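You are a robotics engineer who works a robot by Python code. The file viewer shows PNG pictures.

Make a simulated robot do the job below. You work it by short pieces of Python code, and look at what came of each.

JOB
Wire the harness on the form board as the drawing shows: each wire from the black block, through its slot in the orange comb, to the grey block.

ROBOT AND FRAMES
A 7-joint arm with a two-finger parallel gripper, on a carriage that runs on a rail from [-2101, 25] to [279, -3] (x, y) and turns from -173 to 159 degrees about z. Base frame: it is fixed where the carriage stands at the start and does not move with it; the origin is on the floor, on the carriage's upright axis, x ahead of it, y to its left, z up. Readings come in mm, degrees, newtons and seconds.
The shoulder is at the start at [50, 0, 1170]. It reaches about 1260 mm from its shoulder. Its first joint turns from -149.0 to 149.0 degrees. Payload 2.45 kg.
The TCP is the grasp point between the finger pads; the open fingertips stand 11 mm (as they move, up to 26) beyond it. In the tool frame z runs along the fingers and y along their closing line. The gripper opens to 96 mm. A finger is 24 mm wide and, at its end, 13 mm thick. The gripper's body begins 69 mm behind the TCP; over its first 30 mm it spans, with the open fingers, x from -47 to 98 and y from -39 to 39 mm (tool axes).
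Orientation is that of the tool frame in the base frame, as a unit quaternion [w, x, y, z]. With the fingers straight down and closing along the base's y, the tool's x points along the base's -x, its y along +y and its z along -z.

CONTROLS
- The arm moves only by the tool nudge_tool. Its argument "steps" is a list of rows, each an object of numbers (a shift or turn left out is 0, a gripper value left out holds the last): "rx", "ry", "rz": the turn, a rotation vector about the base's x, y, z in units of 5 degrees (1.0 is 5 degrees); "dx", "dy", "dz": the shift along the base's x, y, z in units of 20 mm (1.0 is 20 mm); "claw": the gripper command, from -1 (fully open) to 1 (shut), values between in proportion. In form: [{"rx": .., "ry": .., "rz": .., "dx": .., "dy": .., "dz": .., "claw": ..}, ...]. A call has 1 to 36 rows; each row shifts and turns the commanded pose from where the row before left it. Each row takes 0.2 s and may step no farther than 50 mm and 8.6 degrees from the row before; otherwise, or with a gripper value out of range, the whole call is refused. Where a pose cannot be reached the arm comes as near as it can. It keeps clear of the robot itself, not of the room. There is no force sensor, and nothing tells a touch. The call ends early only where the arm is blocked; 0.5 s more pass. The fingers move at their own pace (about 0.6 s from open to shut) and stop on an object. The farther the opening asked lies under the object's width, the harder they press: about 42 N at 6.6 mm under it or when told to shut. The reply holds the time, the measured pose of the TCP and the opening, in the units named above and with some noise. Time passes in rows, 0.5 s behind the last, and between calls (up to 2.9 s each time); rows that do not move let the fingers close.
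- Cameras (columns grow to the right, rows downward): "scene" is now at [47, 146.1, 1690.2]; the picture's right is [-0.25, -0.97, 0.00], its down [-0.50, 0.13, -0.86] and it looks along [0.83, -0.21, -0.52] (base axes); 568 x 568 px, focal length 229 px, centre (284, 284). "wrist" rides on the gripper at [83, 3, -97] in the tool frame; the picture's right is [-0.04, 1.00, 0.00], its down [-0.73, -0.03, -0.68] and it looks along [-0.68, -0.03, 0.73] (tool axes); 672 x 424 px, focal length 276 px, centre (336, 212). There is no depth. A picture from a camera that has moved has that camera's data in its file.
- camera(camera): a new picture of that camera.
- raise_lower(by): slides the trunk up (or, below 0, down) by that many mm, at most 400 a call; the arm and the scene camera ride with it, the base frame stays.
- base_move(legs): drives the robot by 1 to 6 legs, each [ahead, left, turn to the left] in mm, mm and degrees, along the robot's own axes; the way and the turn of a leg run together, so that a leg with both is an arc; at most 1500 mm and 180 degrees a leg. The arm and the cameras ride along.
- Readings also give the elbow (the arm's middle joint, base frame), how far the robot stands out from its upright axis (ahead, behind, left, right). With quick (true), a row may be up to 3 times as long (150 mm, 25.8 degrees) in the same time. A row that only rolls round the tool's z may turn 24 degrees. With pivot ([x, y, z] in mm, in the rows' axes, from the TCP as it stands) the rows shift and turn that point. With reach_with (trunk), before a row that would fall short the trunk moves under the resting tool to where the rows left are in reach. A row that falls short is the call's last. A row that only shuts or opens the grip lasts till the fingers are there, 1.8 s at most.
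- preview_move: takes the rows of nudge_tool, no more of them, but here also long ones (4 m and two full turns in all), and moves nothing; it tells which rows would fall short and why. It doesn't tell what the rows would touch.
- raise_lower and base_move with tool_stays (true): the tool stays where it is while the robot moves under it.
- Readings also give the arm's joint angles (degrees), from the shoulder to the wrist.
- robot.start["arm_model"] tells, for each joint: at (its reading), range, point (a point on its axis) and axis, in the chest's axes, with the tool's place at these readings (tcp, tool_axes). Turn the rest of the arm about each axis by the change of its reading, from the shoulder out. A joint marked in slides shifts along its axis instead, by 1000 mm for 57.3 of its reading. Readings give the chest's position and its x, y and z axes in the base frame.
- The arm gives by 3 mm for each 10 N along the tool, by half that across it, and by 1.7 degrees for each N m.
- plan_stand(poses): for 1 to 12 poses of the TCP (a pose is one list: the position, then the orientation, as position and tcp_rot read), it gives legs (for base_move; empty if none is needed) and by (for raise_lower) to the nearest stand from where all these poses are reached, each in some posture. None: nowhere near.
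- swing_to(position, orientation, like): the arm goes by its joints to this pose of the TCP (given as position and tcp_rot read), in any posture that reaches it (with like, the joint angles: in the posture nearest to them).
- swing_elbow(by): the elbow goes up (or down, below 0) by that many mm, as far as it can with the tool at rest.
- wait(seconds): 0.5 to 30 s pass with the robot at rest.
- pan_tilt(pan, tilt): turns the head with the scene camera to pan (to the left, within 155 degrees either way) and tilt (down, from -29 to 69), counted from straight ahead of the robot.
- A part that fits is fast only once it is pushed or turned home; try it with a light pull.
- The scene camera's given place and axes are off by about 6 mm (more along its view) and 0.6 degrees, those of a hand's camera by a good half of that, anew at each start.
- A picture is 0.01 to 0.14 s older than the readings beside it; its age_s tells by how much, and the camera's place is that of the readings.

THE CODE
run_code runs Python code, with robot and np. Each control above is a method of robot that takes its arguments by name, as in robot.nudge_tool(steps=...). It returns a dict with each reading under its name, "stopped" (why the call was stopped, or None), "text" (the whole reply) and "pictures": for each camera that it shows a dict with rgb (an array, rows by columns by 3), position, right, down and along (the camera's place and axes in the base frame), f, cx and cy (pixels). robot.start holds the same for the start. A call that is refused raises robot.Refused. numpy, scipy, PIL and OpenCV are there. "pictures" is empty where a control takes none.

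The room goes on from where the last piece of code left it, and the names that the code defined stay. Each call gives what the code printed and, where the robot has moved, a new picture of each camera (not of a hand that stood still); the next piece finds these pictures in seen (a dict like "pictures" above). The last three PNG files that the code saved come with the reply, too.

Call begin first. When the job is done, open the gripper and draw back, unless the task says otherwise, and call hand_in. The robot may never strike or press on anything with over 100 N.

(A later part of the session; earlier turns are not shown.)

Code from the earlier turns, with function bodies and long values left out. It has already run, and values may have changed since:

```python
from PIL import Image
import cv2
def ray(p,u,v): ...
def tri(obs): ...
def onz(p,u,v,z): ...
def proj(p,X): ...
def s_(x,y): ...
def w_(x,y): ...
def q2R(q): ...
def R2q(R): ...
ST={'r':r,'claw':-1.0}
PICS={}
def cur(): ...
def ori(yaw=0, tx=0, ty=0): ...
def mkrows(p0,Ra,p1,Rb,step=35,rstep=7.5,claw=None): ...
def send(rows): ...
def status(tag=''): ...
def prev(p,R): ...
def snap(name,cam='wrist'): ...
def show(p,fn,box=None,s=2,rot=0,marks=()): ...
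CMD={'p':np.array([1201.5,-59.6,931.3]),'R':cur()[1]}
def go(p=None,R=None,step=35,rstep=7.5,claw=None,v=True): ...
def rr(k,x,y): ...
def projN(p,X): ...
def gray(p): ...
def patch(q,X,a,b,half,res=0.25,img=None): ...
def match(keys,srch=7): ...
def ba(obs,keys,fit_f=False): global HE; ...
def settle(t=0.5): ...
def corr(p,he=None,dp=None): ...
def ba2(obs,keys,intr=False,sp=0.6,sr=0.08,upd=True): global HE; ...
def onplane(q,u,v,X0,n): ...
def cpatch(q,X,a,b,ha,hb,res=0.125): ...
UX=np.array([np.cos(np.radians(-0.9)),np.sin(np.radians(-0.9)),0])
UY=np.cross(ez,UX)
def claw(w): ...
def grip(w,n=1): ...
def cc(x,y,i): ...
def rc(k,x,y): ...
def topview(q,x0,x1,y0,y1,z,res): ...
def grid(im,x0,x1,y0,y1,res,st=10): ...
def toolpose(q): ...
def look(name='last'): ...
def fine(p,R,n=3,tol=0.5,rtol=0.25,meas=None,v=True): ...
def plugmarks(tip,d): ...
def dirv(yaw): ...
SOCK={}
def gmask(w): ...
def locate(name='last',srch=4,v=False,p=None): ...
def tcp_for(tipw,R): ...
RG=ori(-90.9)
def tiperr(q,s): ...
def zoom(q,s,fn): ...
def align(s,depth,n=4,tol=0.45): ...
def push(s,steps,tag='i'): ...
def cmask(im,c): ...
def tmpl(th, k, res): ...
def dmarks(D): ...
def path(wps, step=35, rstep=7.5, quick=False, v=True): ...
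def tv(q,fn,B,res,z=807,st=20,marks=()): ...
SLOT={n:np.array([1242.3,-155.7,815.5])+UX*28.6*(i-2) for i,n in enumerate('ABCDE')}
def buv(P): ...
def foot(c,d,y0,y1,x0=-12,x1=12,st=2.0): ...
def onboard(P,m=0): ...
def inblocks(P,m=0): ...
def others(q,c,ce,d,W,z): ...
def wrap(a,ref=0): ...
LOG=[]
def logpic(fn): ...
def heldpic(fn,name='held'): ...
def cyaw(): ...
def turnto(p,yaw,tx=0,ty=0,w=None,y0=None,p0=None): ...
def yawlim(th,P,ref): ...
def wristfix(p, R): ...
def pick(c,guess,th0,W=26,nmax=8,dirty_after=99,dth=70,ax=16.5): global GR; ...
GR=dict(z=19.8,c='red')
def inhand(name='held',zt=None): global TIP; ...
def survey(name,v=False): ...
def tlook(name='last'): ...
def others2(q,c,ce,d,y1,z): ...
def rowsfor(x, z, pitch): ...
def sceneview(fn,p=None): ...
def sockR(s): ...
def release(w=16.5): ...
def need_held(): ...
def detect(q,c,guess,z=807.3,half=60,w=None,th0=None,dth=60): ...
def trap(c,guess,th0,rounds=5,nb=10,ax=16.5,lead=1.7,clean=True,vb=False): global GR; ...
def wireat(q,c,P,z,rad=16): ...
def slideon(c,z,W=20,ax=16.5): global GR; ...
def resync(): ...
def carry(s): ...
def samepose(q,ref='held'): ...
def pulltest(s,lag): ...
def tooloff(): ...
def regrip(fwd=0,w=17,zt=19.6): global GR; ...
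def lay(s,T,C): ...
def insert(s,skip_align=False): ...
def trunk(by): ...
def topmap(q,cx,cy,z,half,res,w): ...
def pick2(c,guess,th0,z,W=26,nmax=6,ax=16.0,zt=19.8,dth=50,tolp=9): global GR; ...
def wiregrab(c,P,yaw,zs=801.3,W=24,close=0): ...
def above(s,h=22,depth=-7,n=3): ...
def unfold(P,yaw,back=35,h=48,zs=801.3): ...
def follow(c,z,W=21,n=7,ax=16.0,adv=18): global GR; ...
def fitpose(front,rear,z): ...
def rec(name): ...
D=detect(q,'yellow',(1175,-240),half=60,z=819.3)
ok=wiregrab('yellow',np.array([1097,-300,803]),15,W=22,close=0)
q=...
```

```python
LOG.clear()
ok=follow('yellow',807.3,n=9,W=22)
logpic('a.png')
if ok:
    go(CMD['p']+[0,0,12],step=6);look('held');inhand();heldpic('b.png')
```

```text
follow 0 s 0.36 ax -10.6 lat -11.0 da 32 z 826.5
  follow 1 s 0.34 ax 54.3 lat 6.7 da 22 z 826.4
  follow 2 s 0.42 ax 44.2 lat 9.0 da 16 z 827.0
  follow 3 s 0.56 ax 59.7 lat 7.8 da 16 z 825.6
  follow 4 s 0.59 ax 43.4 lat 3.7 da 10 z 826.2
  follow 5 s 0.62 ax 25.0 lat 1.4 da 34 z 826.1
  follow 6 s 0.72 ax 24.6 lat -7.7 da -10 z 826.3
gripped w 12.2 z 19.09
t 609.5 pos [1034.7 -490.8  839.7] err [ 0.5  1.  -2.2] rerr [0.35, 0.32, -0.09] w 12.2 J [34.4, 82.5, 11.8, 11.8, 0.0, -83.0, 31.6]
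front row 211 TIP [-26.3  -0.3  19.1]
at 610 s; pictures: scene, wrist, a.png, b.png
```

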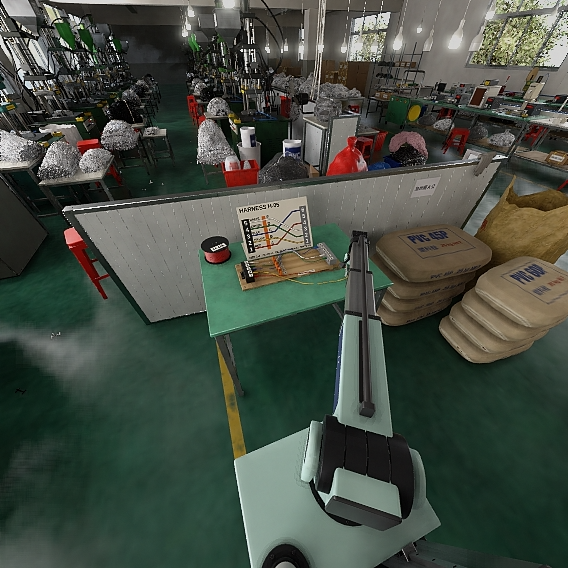

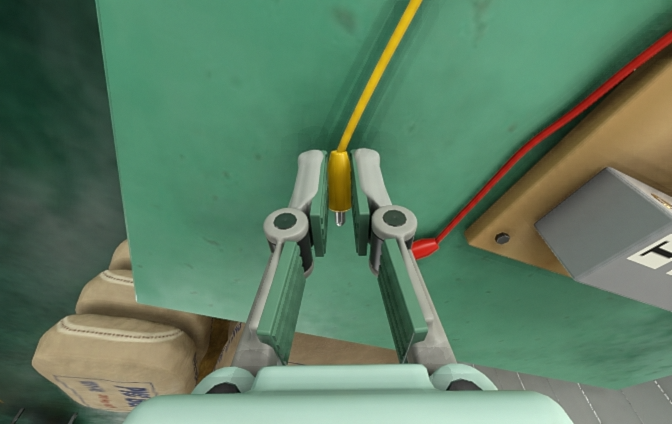

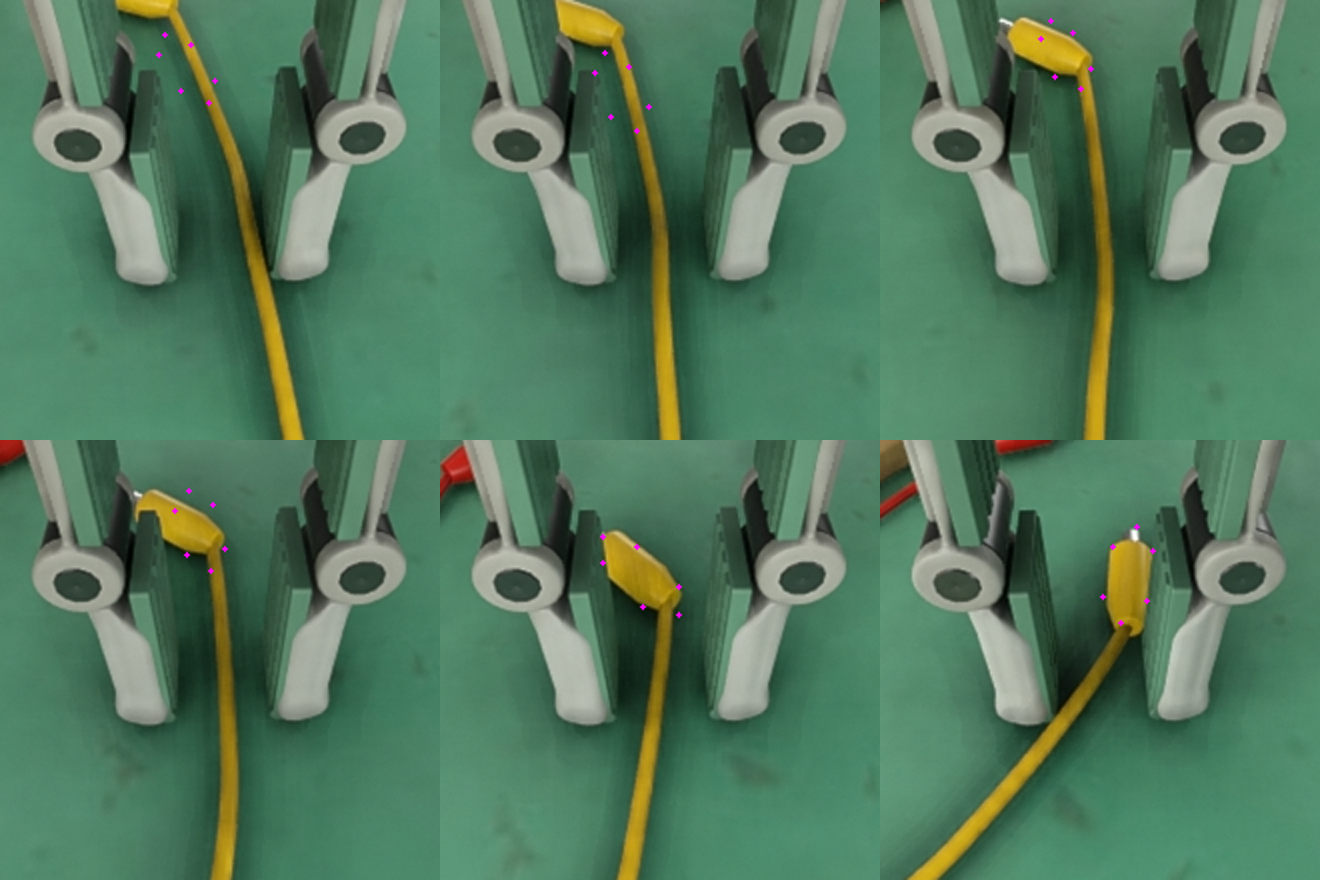

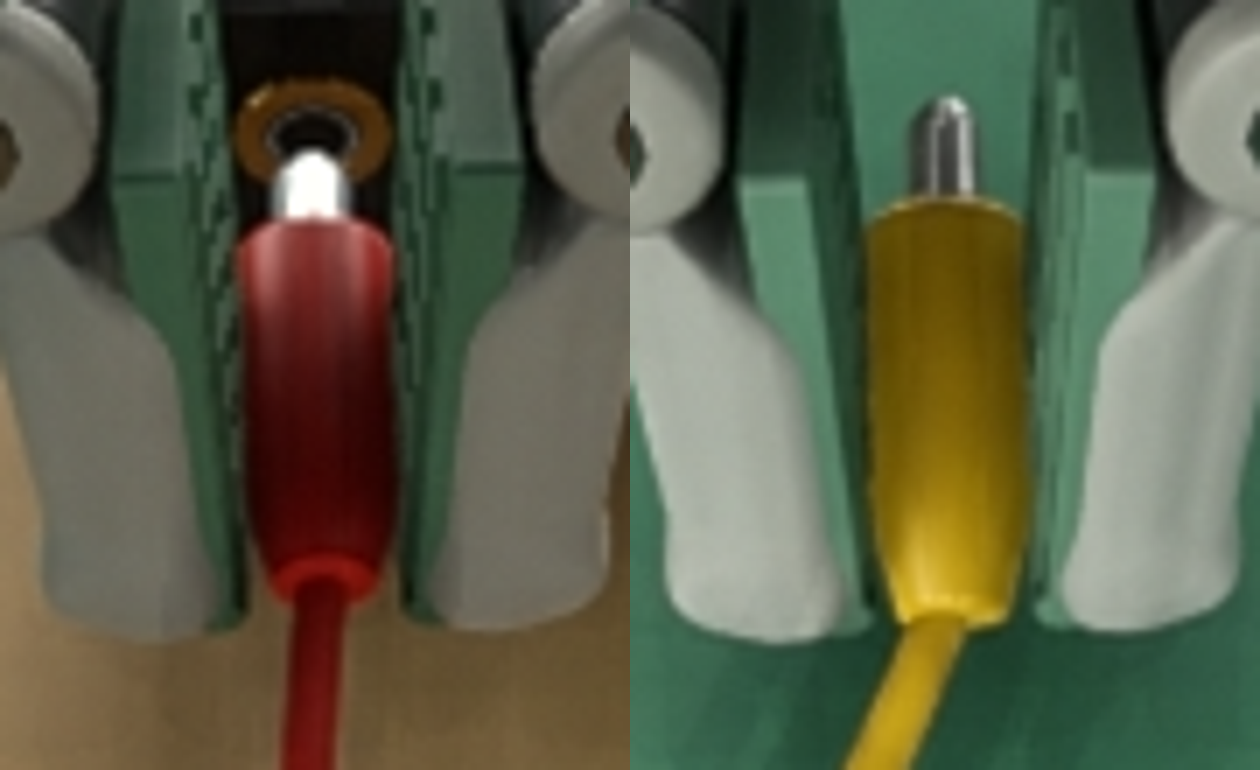

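```python
path([(CMD['p']+[0,18,0],ori(-95),None,8),(CMD['p']+[0,18,-12],None,None,6)],v=False)
regrip(fwd=0,w=17,zt=19.8)
go(CMD['p']+[0,0,12],step=6);look('held')
inhand();heldpic('a.png')
```

```text
z 828.0 827.1 cmd 828.8 w 11.1
t 617.4 pos [1033.  -473.   839.9] err [-1.2  0.8 -0.9] rerr [0.42, 0.23, -0.11] w 11.1 J [33.6, 82.4, 11.5, 11.5, 0.2, -82.8, 61.5]
front row 209 TIP [-26.1  -0.3  20.4]
at 618 s; pictures: scene, wrist, a.png
```

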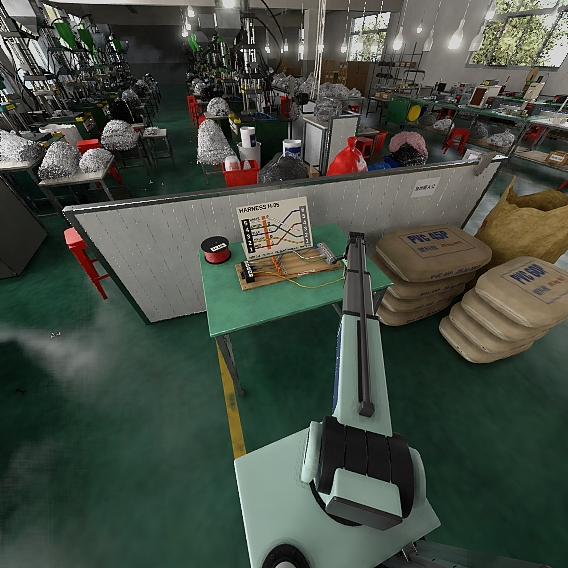

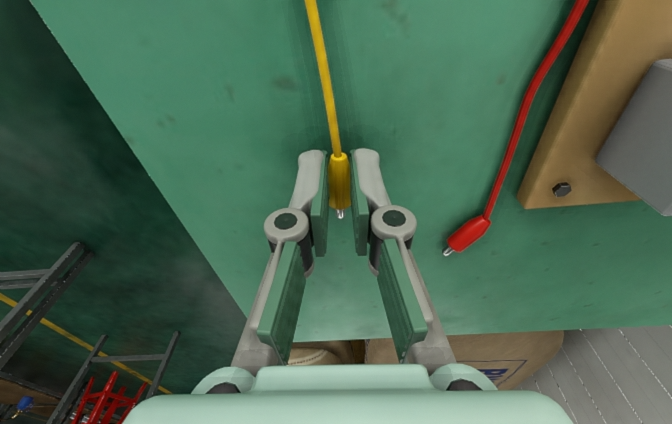

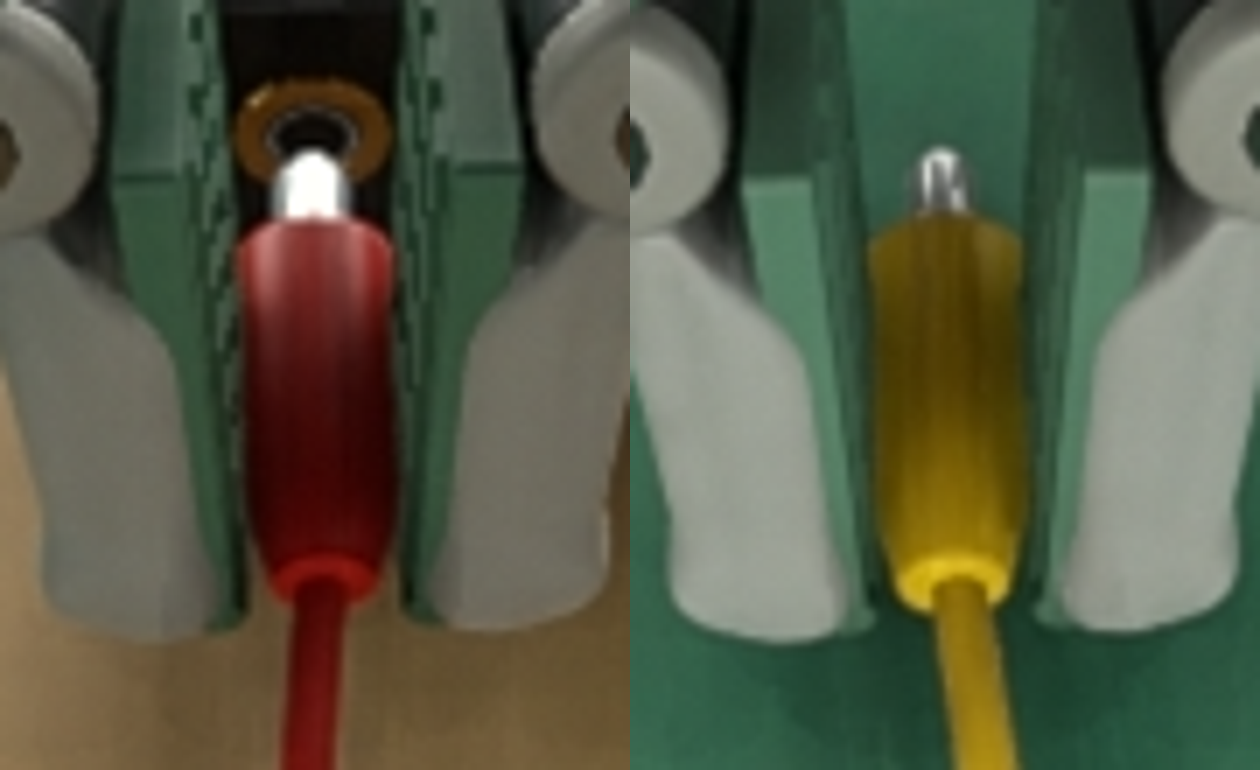

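```python
x,pt,zt=fitpose(213,557,20.2);TIP=np.array([x,-0.3,zt])
def overslot(sb,sl):
    A=SOCK[sb]-UY*28;u=SLOT[sl]-A;u[2]=0;u/=np.linalg.norm(u)
    def P(r,dz,off=0): 
        h=np.sqrt(r*r-dz*dz-off*off);return A+u*h+UX*off+[0,0,dz]-UY*11+[0,0,20]
    return P
P=overslot('b2','B')
w=[(P(455,120,-160),RG,None,20),(P(465,240,-120),RG,None,25),(P(474,260,0),RG,None,25),(P(479,170),RG,None,20),(P(481,90),RG,None,14),(P(481,30),RG,None,10)]
print([a[0] for a in w],[wristfix(a[0],RG) for a in w])
path(w[:3]);need_held();s1=snap('sc1','scene')
path(w[3:]);need_held();s2=snap('sc2','scene')
Image.fromarray(np.vstack([np.array(Image.fromarray(s['rgb']).crop((235,235,355,295)).resize((1200,600),Image.BICUBIC)) for s in (s1,s2)])).save('a.png')
```

```text
tip x -25.9 pitch 1.8 tip z 19.2
[array([1047.2, -455.3,  977. ]), array([1087.8, -427. , 1097. ]), array([1207.4, -445.5, 1117. ]), array([1206.3, -497. , 1027. ]), array([1205.8, -521.6,  947. ]), array([1205.6, -529.2,  887. ])] [0, 0, 0, 0, 0, 0]
t 624.7 pos [1205.1 -444.4 1115.8] err [-2.3  1.1 -1.2] rerr [0.2, 0.2, -0.2] w 11.1 J [26.6, 99.3, 15.5, 15.5, 0.1, -99.7, 64.5]
t 629.2 pos [1204.8 -529.7  885.9] err [-0.8 -0.5 -1.1] rerr [0.3, 0.2, -0.2] w 11.1 J [30.8, 86.2, 16.3, 16.3, 0.1, -86.6, 60.3]
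at 629 s; pictures: scene, wrist, a.png
```

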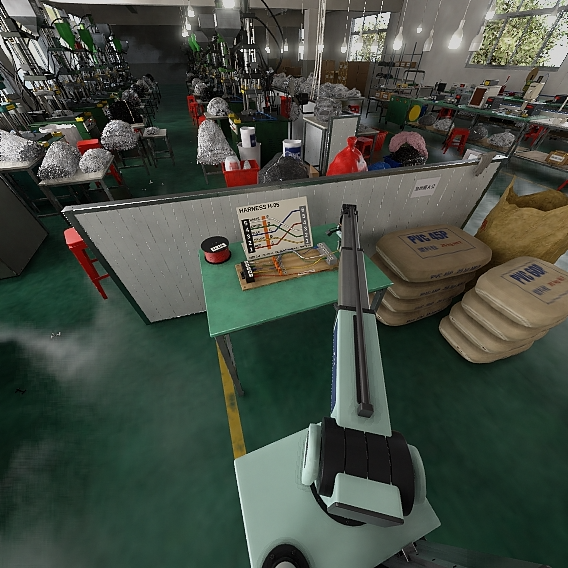

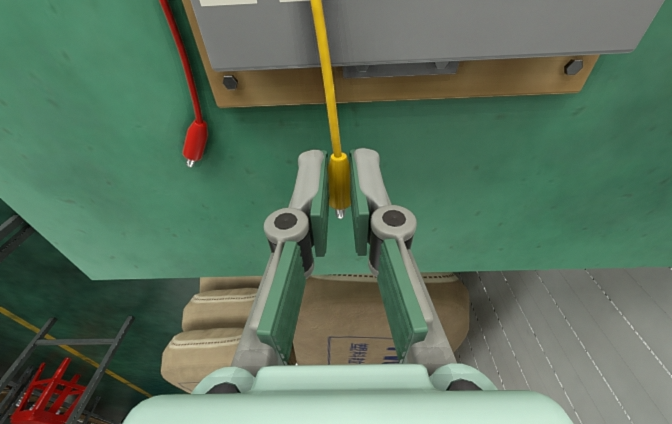

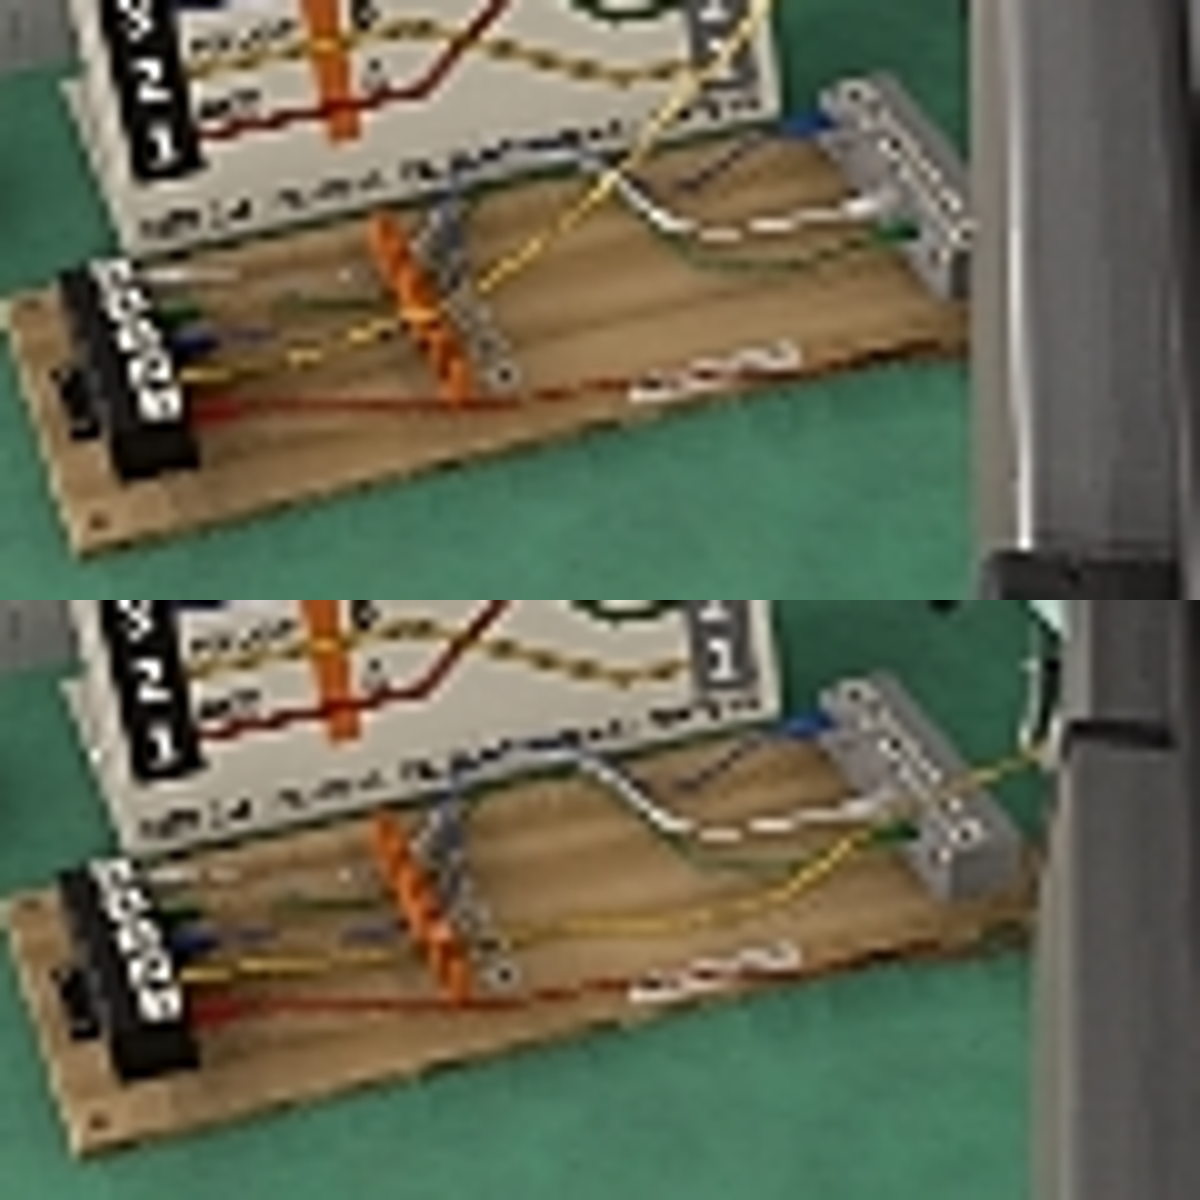

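```python
s='g1';R=sockR(s)
path([([1125,-513,887],ori(-102),None,18),([1065,-475,875],ori(-120),None,18),([1050,-415,873],ori(-135),None,20),([1105,-388,877],ori(-112),None,20),(tcp_for(SOCK[s]+UY*8,R)+[1,0,23],R,None,20)]);need_held()
q=look('pre');heldpic('b.png','pre');samepose(q)
above(s)
ok=insert(s)
if ok:
    release(16.5)
    q=survey('o15');tv(q,'c.png',(1000,1400,-600,20),0.46,st=20,z=815)
```

```text
t 637.4 pos [1170.3 -404.4  878. ] err [ 0.2  1.4 -1.2] rerr [0.2, 0.2, -0.2] w 11.1 J [25.4, 85.4, 13.8, 13.8, 0.1, -85.7, 65.7]
  rear edge shift 0 ncc 0.89 0.89
  above [0.43, -8.08, 21.74]
  tip [-0.59, -5.24, 0.23]
  tip [0.01, -3.95, 0.05]
  first push [0.3, 2.93, -0.2] lag 3.0
  second push [0.21, 9.67, -0.16] lag 4.7
  third push [0.2, 9.67, -0.16] lag 6.2
  light pull [0.08, 9.36, 0.06]
grip 16.6
at 650 s; pictures: scene, wrist, b.png, ins.png, c.png
```

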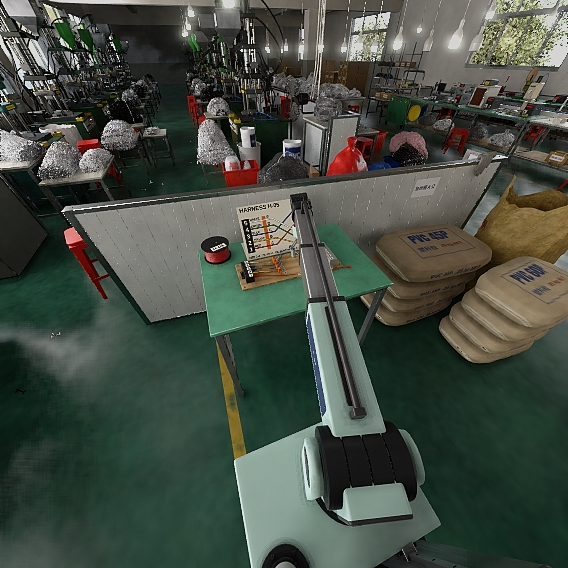

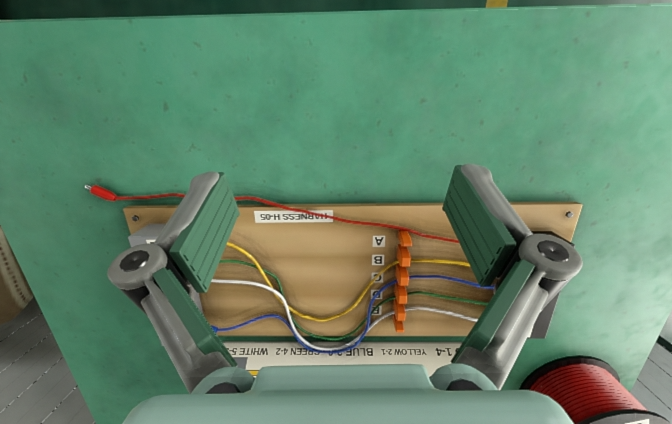

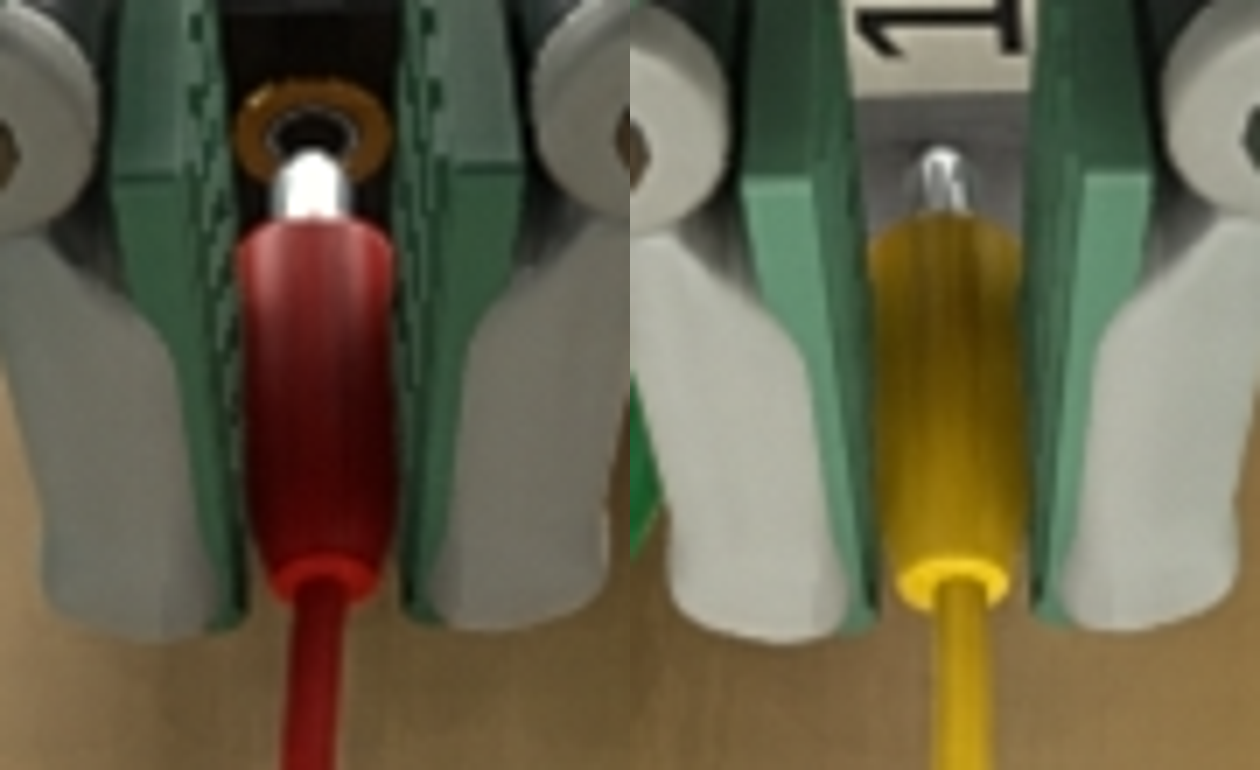

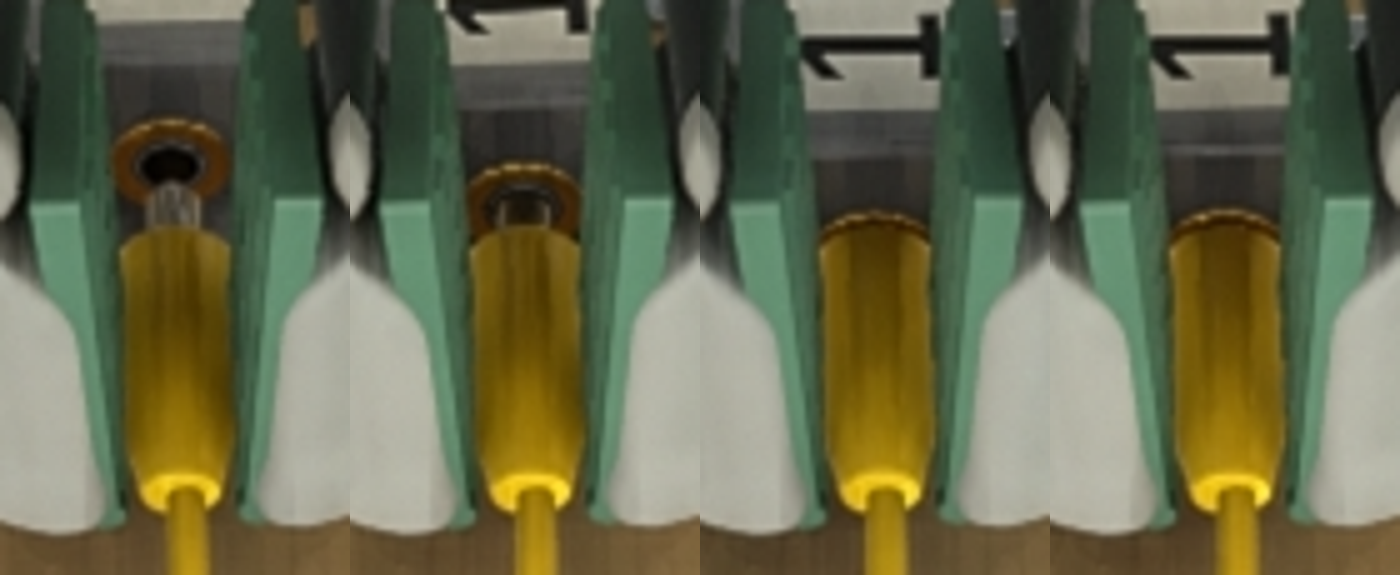

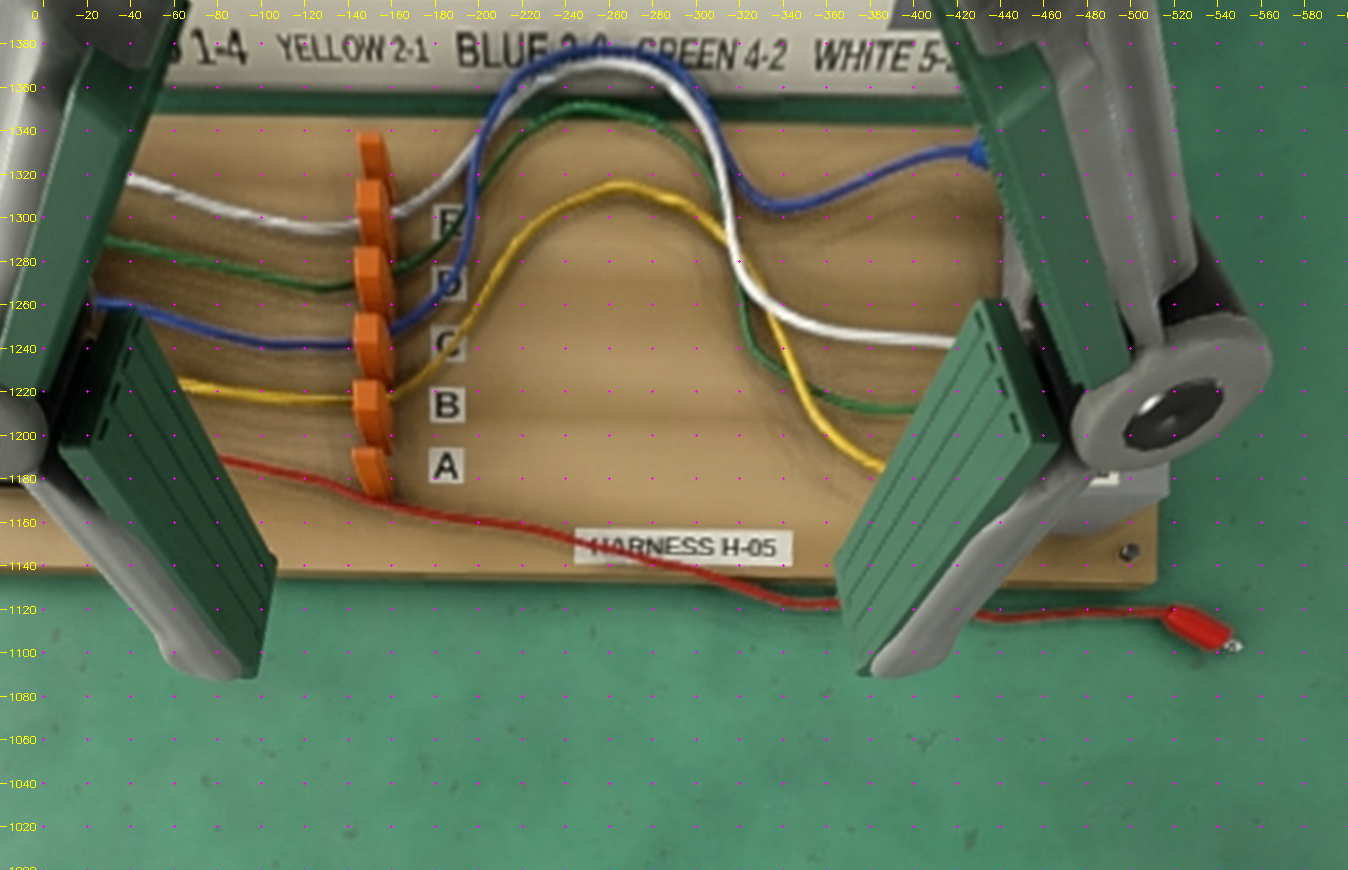

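```python
def pick3(c,guess,th0,z,W=26,nmax=8,ax=16.0,zt=19.8,dth=60,tolp=5):
    global GR
    ce=np.array([guess[0],guess[1],z]);th=th0;LOG.clear()
    for it in range(nmax):
        q,t,off=tooloff();Rm=toolpose(q)[1]
        D=detect(q,c,ce,z=z,half=45,th0=th,dth=dth);LOG.append((q,D,0))
        if D['s']<0.5: print(it,'not seen',D['s']);return False
        ce=D['c'];th=D['th'];G=D['f']-ax*D['d'];y0=cyaw();yaw=yawlim(th,G,y0);R=ori(yaw);e=G-t
        ang=np.linalg.norm((R*Rm.inv()).as_rotvec(degrees=True));low=t[2]<z+52 and abs(ST['r']['grip_width']-W)<4
        edge=onboard(foot(G,D['d'],0,W/2+13),2.5).any()
        if inblocks(foot(G,D['d'],0,W/2+25,-15,15),3).any(): print('near block');return False
        ok=low and np.hypot(e[0],e[1])<tolp and ang<14 and not edge
        print(it,'s',D['s'],'c',ce[:2],'th',round(th),'e',e[:2],'edge',edge,'GO' if ok else '')
        if ok:
            T=np.array([G[0]+off[0]*.8,G[1]+off[1]*.8,z+zt+off[2]*.85]);M=T+[0,0,11]
            path([(M,R,W),(T,R,W),(T,R,W),(T,R,W),(T,R,0)],step=50,rstep=25,quick=True,v=False)
            q=look('held');t,Rm=toolpose(q);GR=dict(z=(2*t[2]+cur()[0][2])/3-z,c=c,zp=z)
            print('gripped w',ST['r']['grip_width'],'z',round(GR['z'],2));return 10<ST['r']['grip_width']<13.5
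        H=np.array([G[0]+off[0]*.8,G[1]+off[1]*.8,z+38+off[2]*.8])
        path(turnto(H,yaw,w=W),step=40,rstep=22,quick=True,v=False)
    return False
path(turnto([1095,-520,890],-110,w=28),step=70,rstep=24,quick=True,v=False)
ok=pick3('red',(1105,-540),-115,807.3,W=28)
logpic('a.png')
if ok:
    go(CMD['p']+[0,4,12],step=6);look('held');inhand();heldpic('b.png')
```

```text
0 s 0.78 c [1115.1 -537.2] th -109 e [ 23.  -13.8] edge False 
1 s 0.86 c [1114.3 -539.1] th -115 e [-0.3 -1.1] edge False GO
gripped w 11.6 z 18.67
t 658.7 pos [1116.  -532.1  838.6] err [-0.9  0.1 -0.3] rerr [0.45, 0.15, -0.16] w 11.6 J [33.8, 83.1, 14.4, 14.4, 0.2, -83.6, 81.4]
front row 209 TIP [-24.6  -0.3  18.7]
at 659 s; pictures: scene, wrist, a.png, b.png
```

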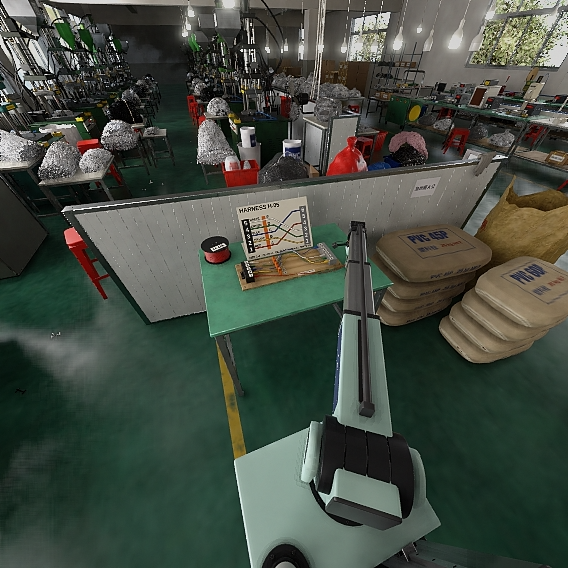

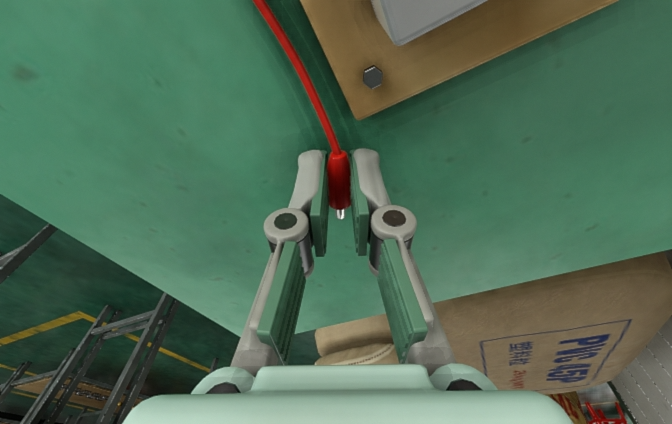

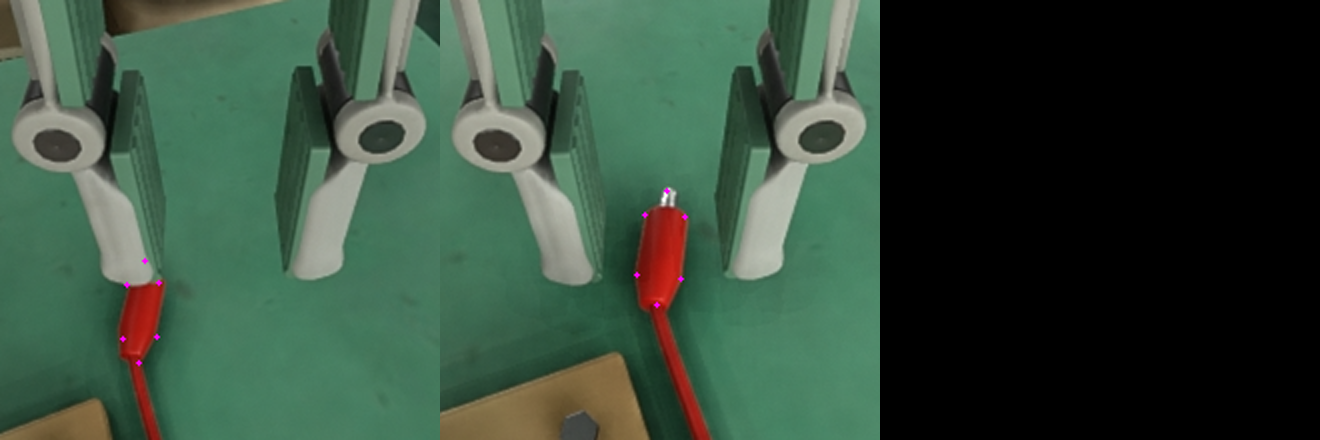

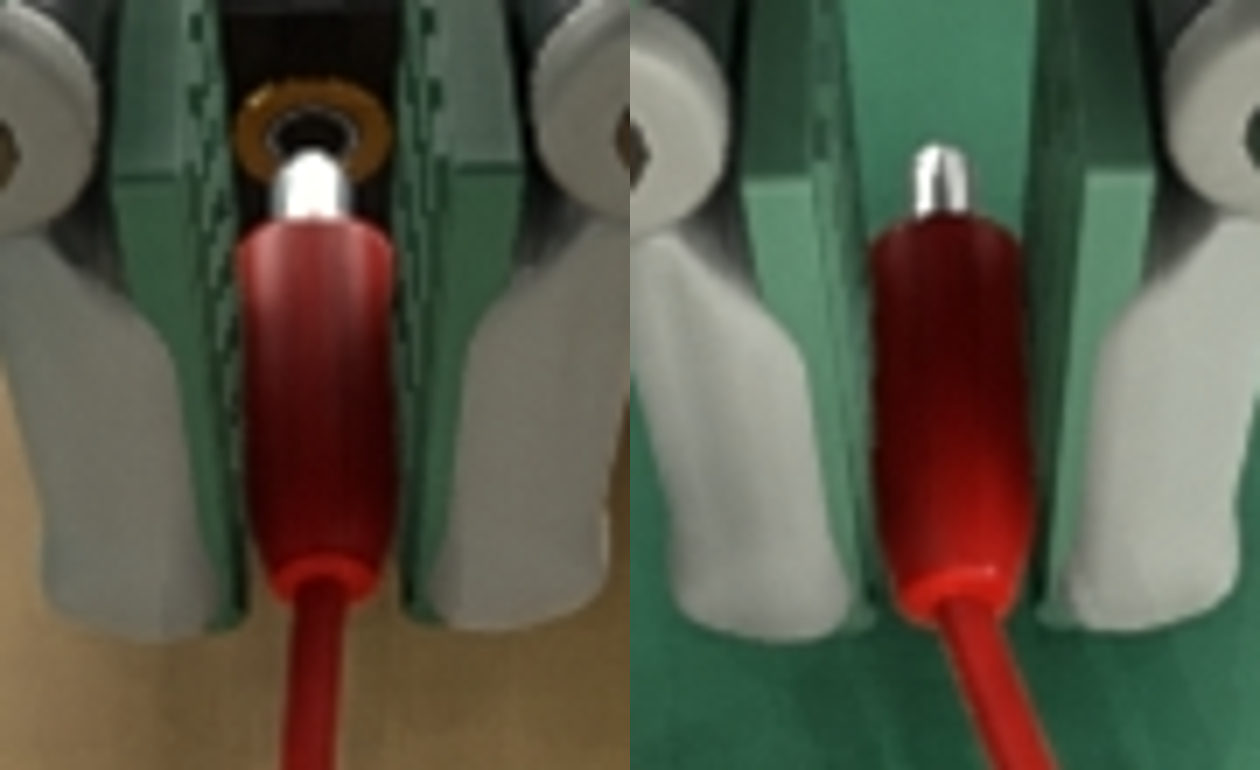

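```python
fitpose(213,572,18.7)
path([(CMD['p']+[-40,20,0],ori(-100),None,12),(CMD['p']+[-40,20,-12],None,None,6)],v=False)
regrip(fwd=-1,w=17,zt=19.8)
go(CMD['p']+[0,0,12],step=6);look('held')
inhand();heldpic('a.png')
```

```text
tip x -24.2 pitch 3.8 tip z 16.7
z 825.2 826.7 cmd 827.8 w 11.7
t 663.6 pos [1076.2 -512.2  839.1] err [-0.9 -0.9 -0.7] rerr [0.26, 0.22, -0.3] w 11.7 J [34.0, 82.8, 13.1, 13.1, 0.1, -83.2, 66.2]
front row 229 TIP [-38.6  -0.3  18.4]
at 664 s; pictures: scene, wrist, a.png
```

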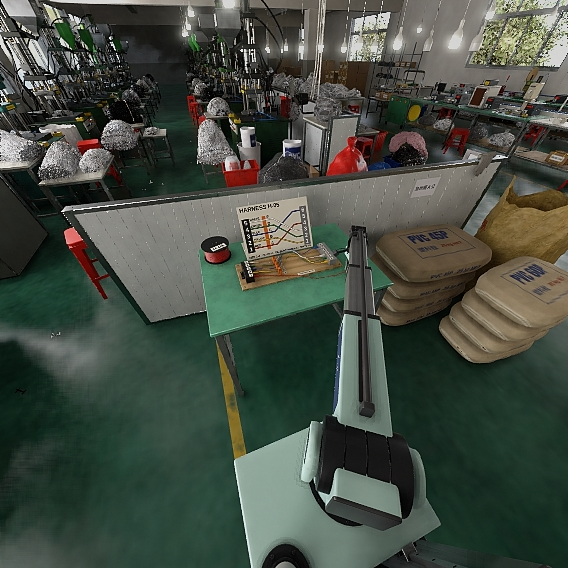

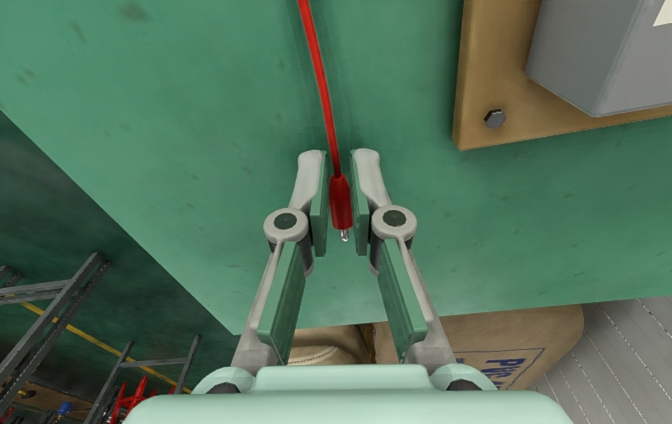

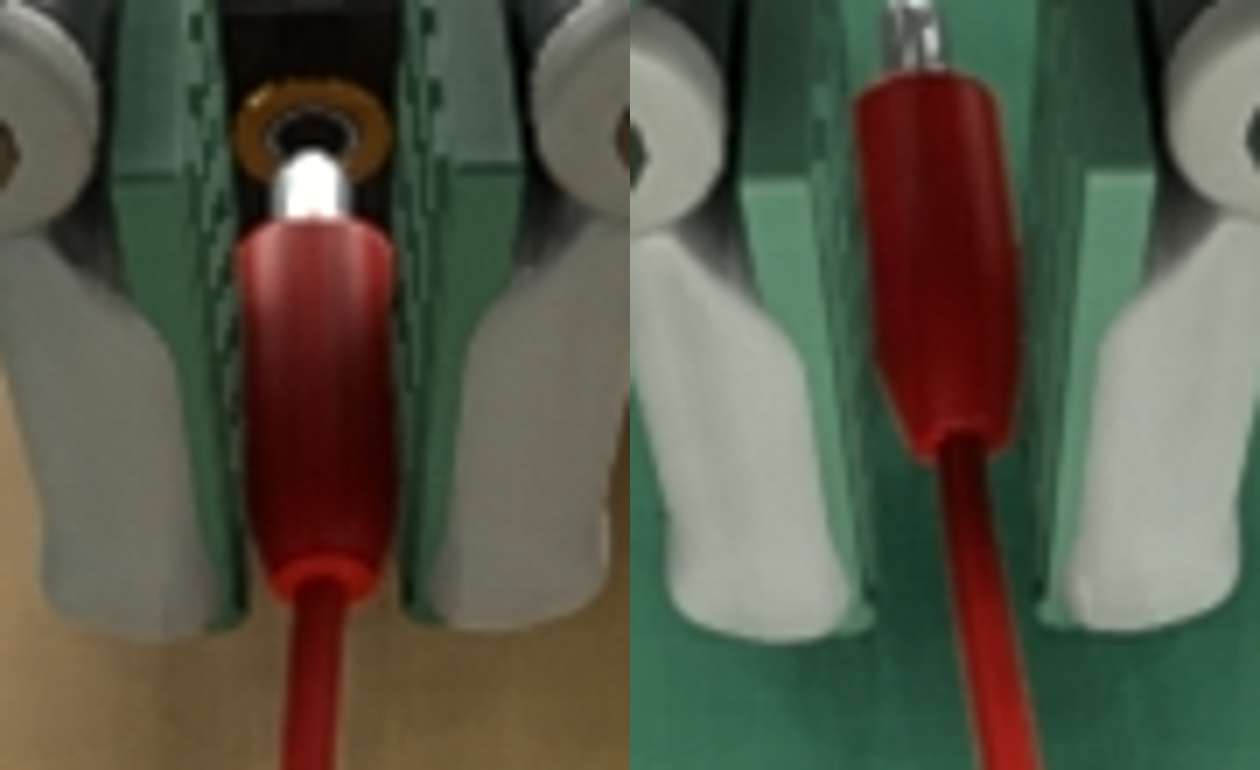

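```python
path([(CMD['p']+[0,0,-12],None,None,6)],v=False)
regrip(fwd=12,w=18,zt=19.8)
go(CMD['p']+[0,0,12],step=6);look('held')
inhand();heldpic('a.png')
```

```text
z 826.7 827.1 cmd 828.0 w 11.3
t 667.2 pos [1073.8 -523.8  839.8] err [-1.2 -0.7 -0.2] rerr [0.42, 0.21, -0.3] w 11.3 J [34.7, 82.9, 13.2, 13.2, 0.1, -83.3, 65.5]
front row 212 TIP [-27.4  -0.3  19.6]
at 667 s; pictures: scene, wrist, a.png
```

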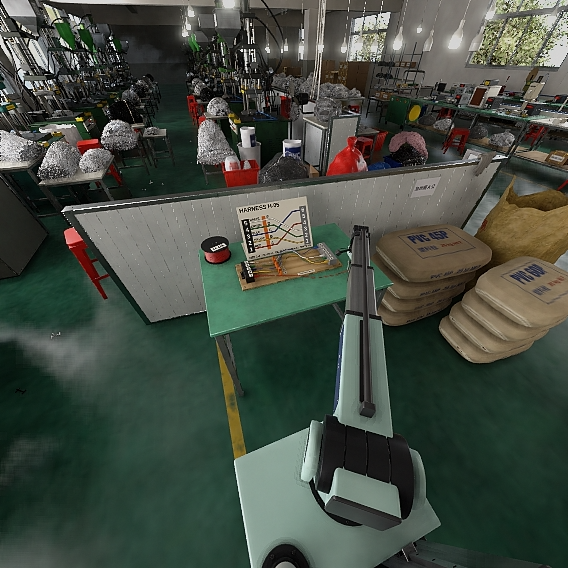

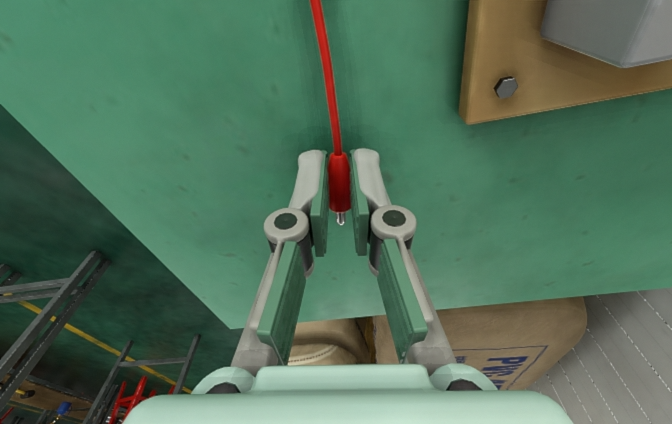

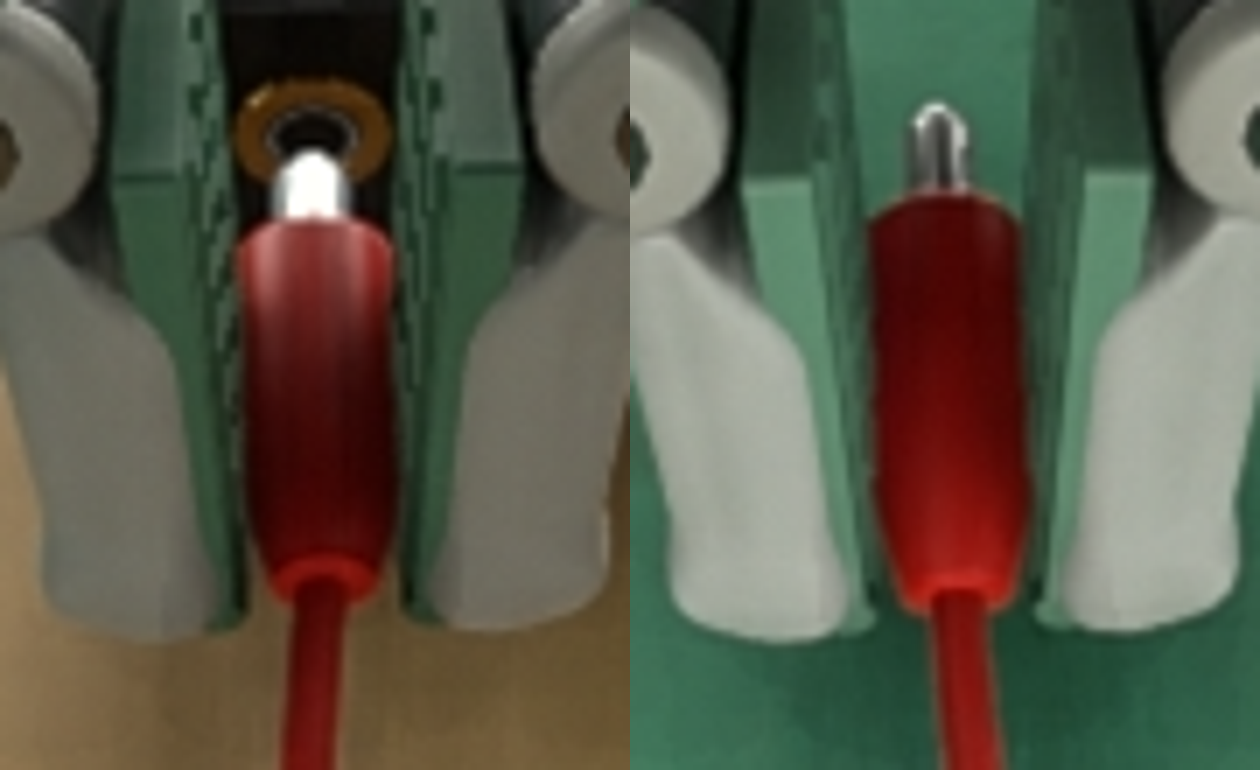

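```python
def plen(p,c):
    big=cv2.resize(p['rgb'][140:240,325:356],None,fx=4,fy=4,interpolation=cv2.INTER_CUBIC);m=cmask(big,c).sum(1)/4
    fr=np.nonzero(m>=7)[0].max()/4+140.25;re=np.nonzero(m>=12.5)[0].min()/4+140
    return fr,re,fr-re
print('ref',plen(PICS['r1'],'red'),'now',plen(PICS['held'],'red'))
ref=plen(PICS['r1'],'red')
path([(CMD['p']+[0,0,-12],None,None,6)],v=False)
for i in range(4):
    d=-CMD['R'].as_matrix()[:,0]
    path([(None,None,15.5)]*5+[(None,None,0)],v=False)
    q=look('held');t,Rm=toolpose(q);GR['z']=(2*t[2]+cur()[0][2])/3-GR['zp']
    fr,re,L=plen(q,'red');exp=ref[2]-0.42*(fr-ref[0]);print(i,fr,re,L,'flat would be',round(exp,1),'z',GR['z'].round(1))
    if abs(L-exp)<1.5 and 206.5<fr<219: break
    if fr<=206.5 or fr>=219: path([(None,None,16),(None,None,16),(CMD['p']+d*(fr-211)*0.7,None,16)],v=False)
go(CMD['p']+[0,0,12],step=6);look('held')
inhand();heldpic('a.png')
```

```text
ref (np.float64(207.75), np.float64(154.0), np.float64(53.75)) now (np.float64(211.75), np.float64(153.25), np.float64(58.5))
0 210.5 152.25 58.25 flat would be 52.6 z 20.3
1 210.25 152.0 58.25 flat would be 52.7 z 20.3
2 210.5 151.75 58.75 flat would be 52.6 z 20.3
3 210.25 151.5 58.75 flat would be 52.7 z 20.3
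t 677.2 pos [1074.5 -524.5  839. ] err [-0.5 -1.4 -1. ] rerr [0.42, 0.21, -0.3] w 11.3 J [34.7, 82.9, 13.3, 13.3, 0.1, -83.3, 65.5]
front row 210 TIP [-26.7  -0.3  20.3]
at 677 s; pictures: scene, wrist, a.png
```

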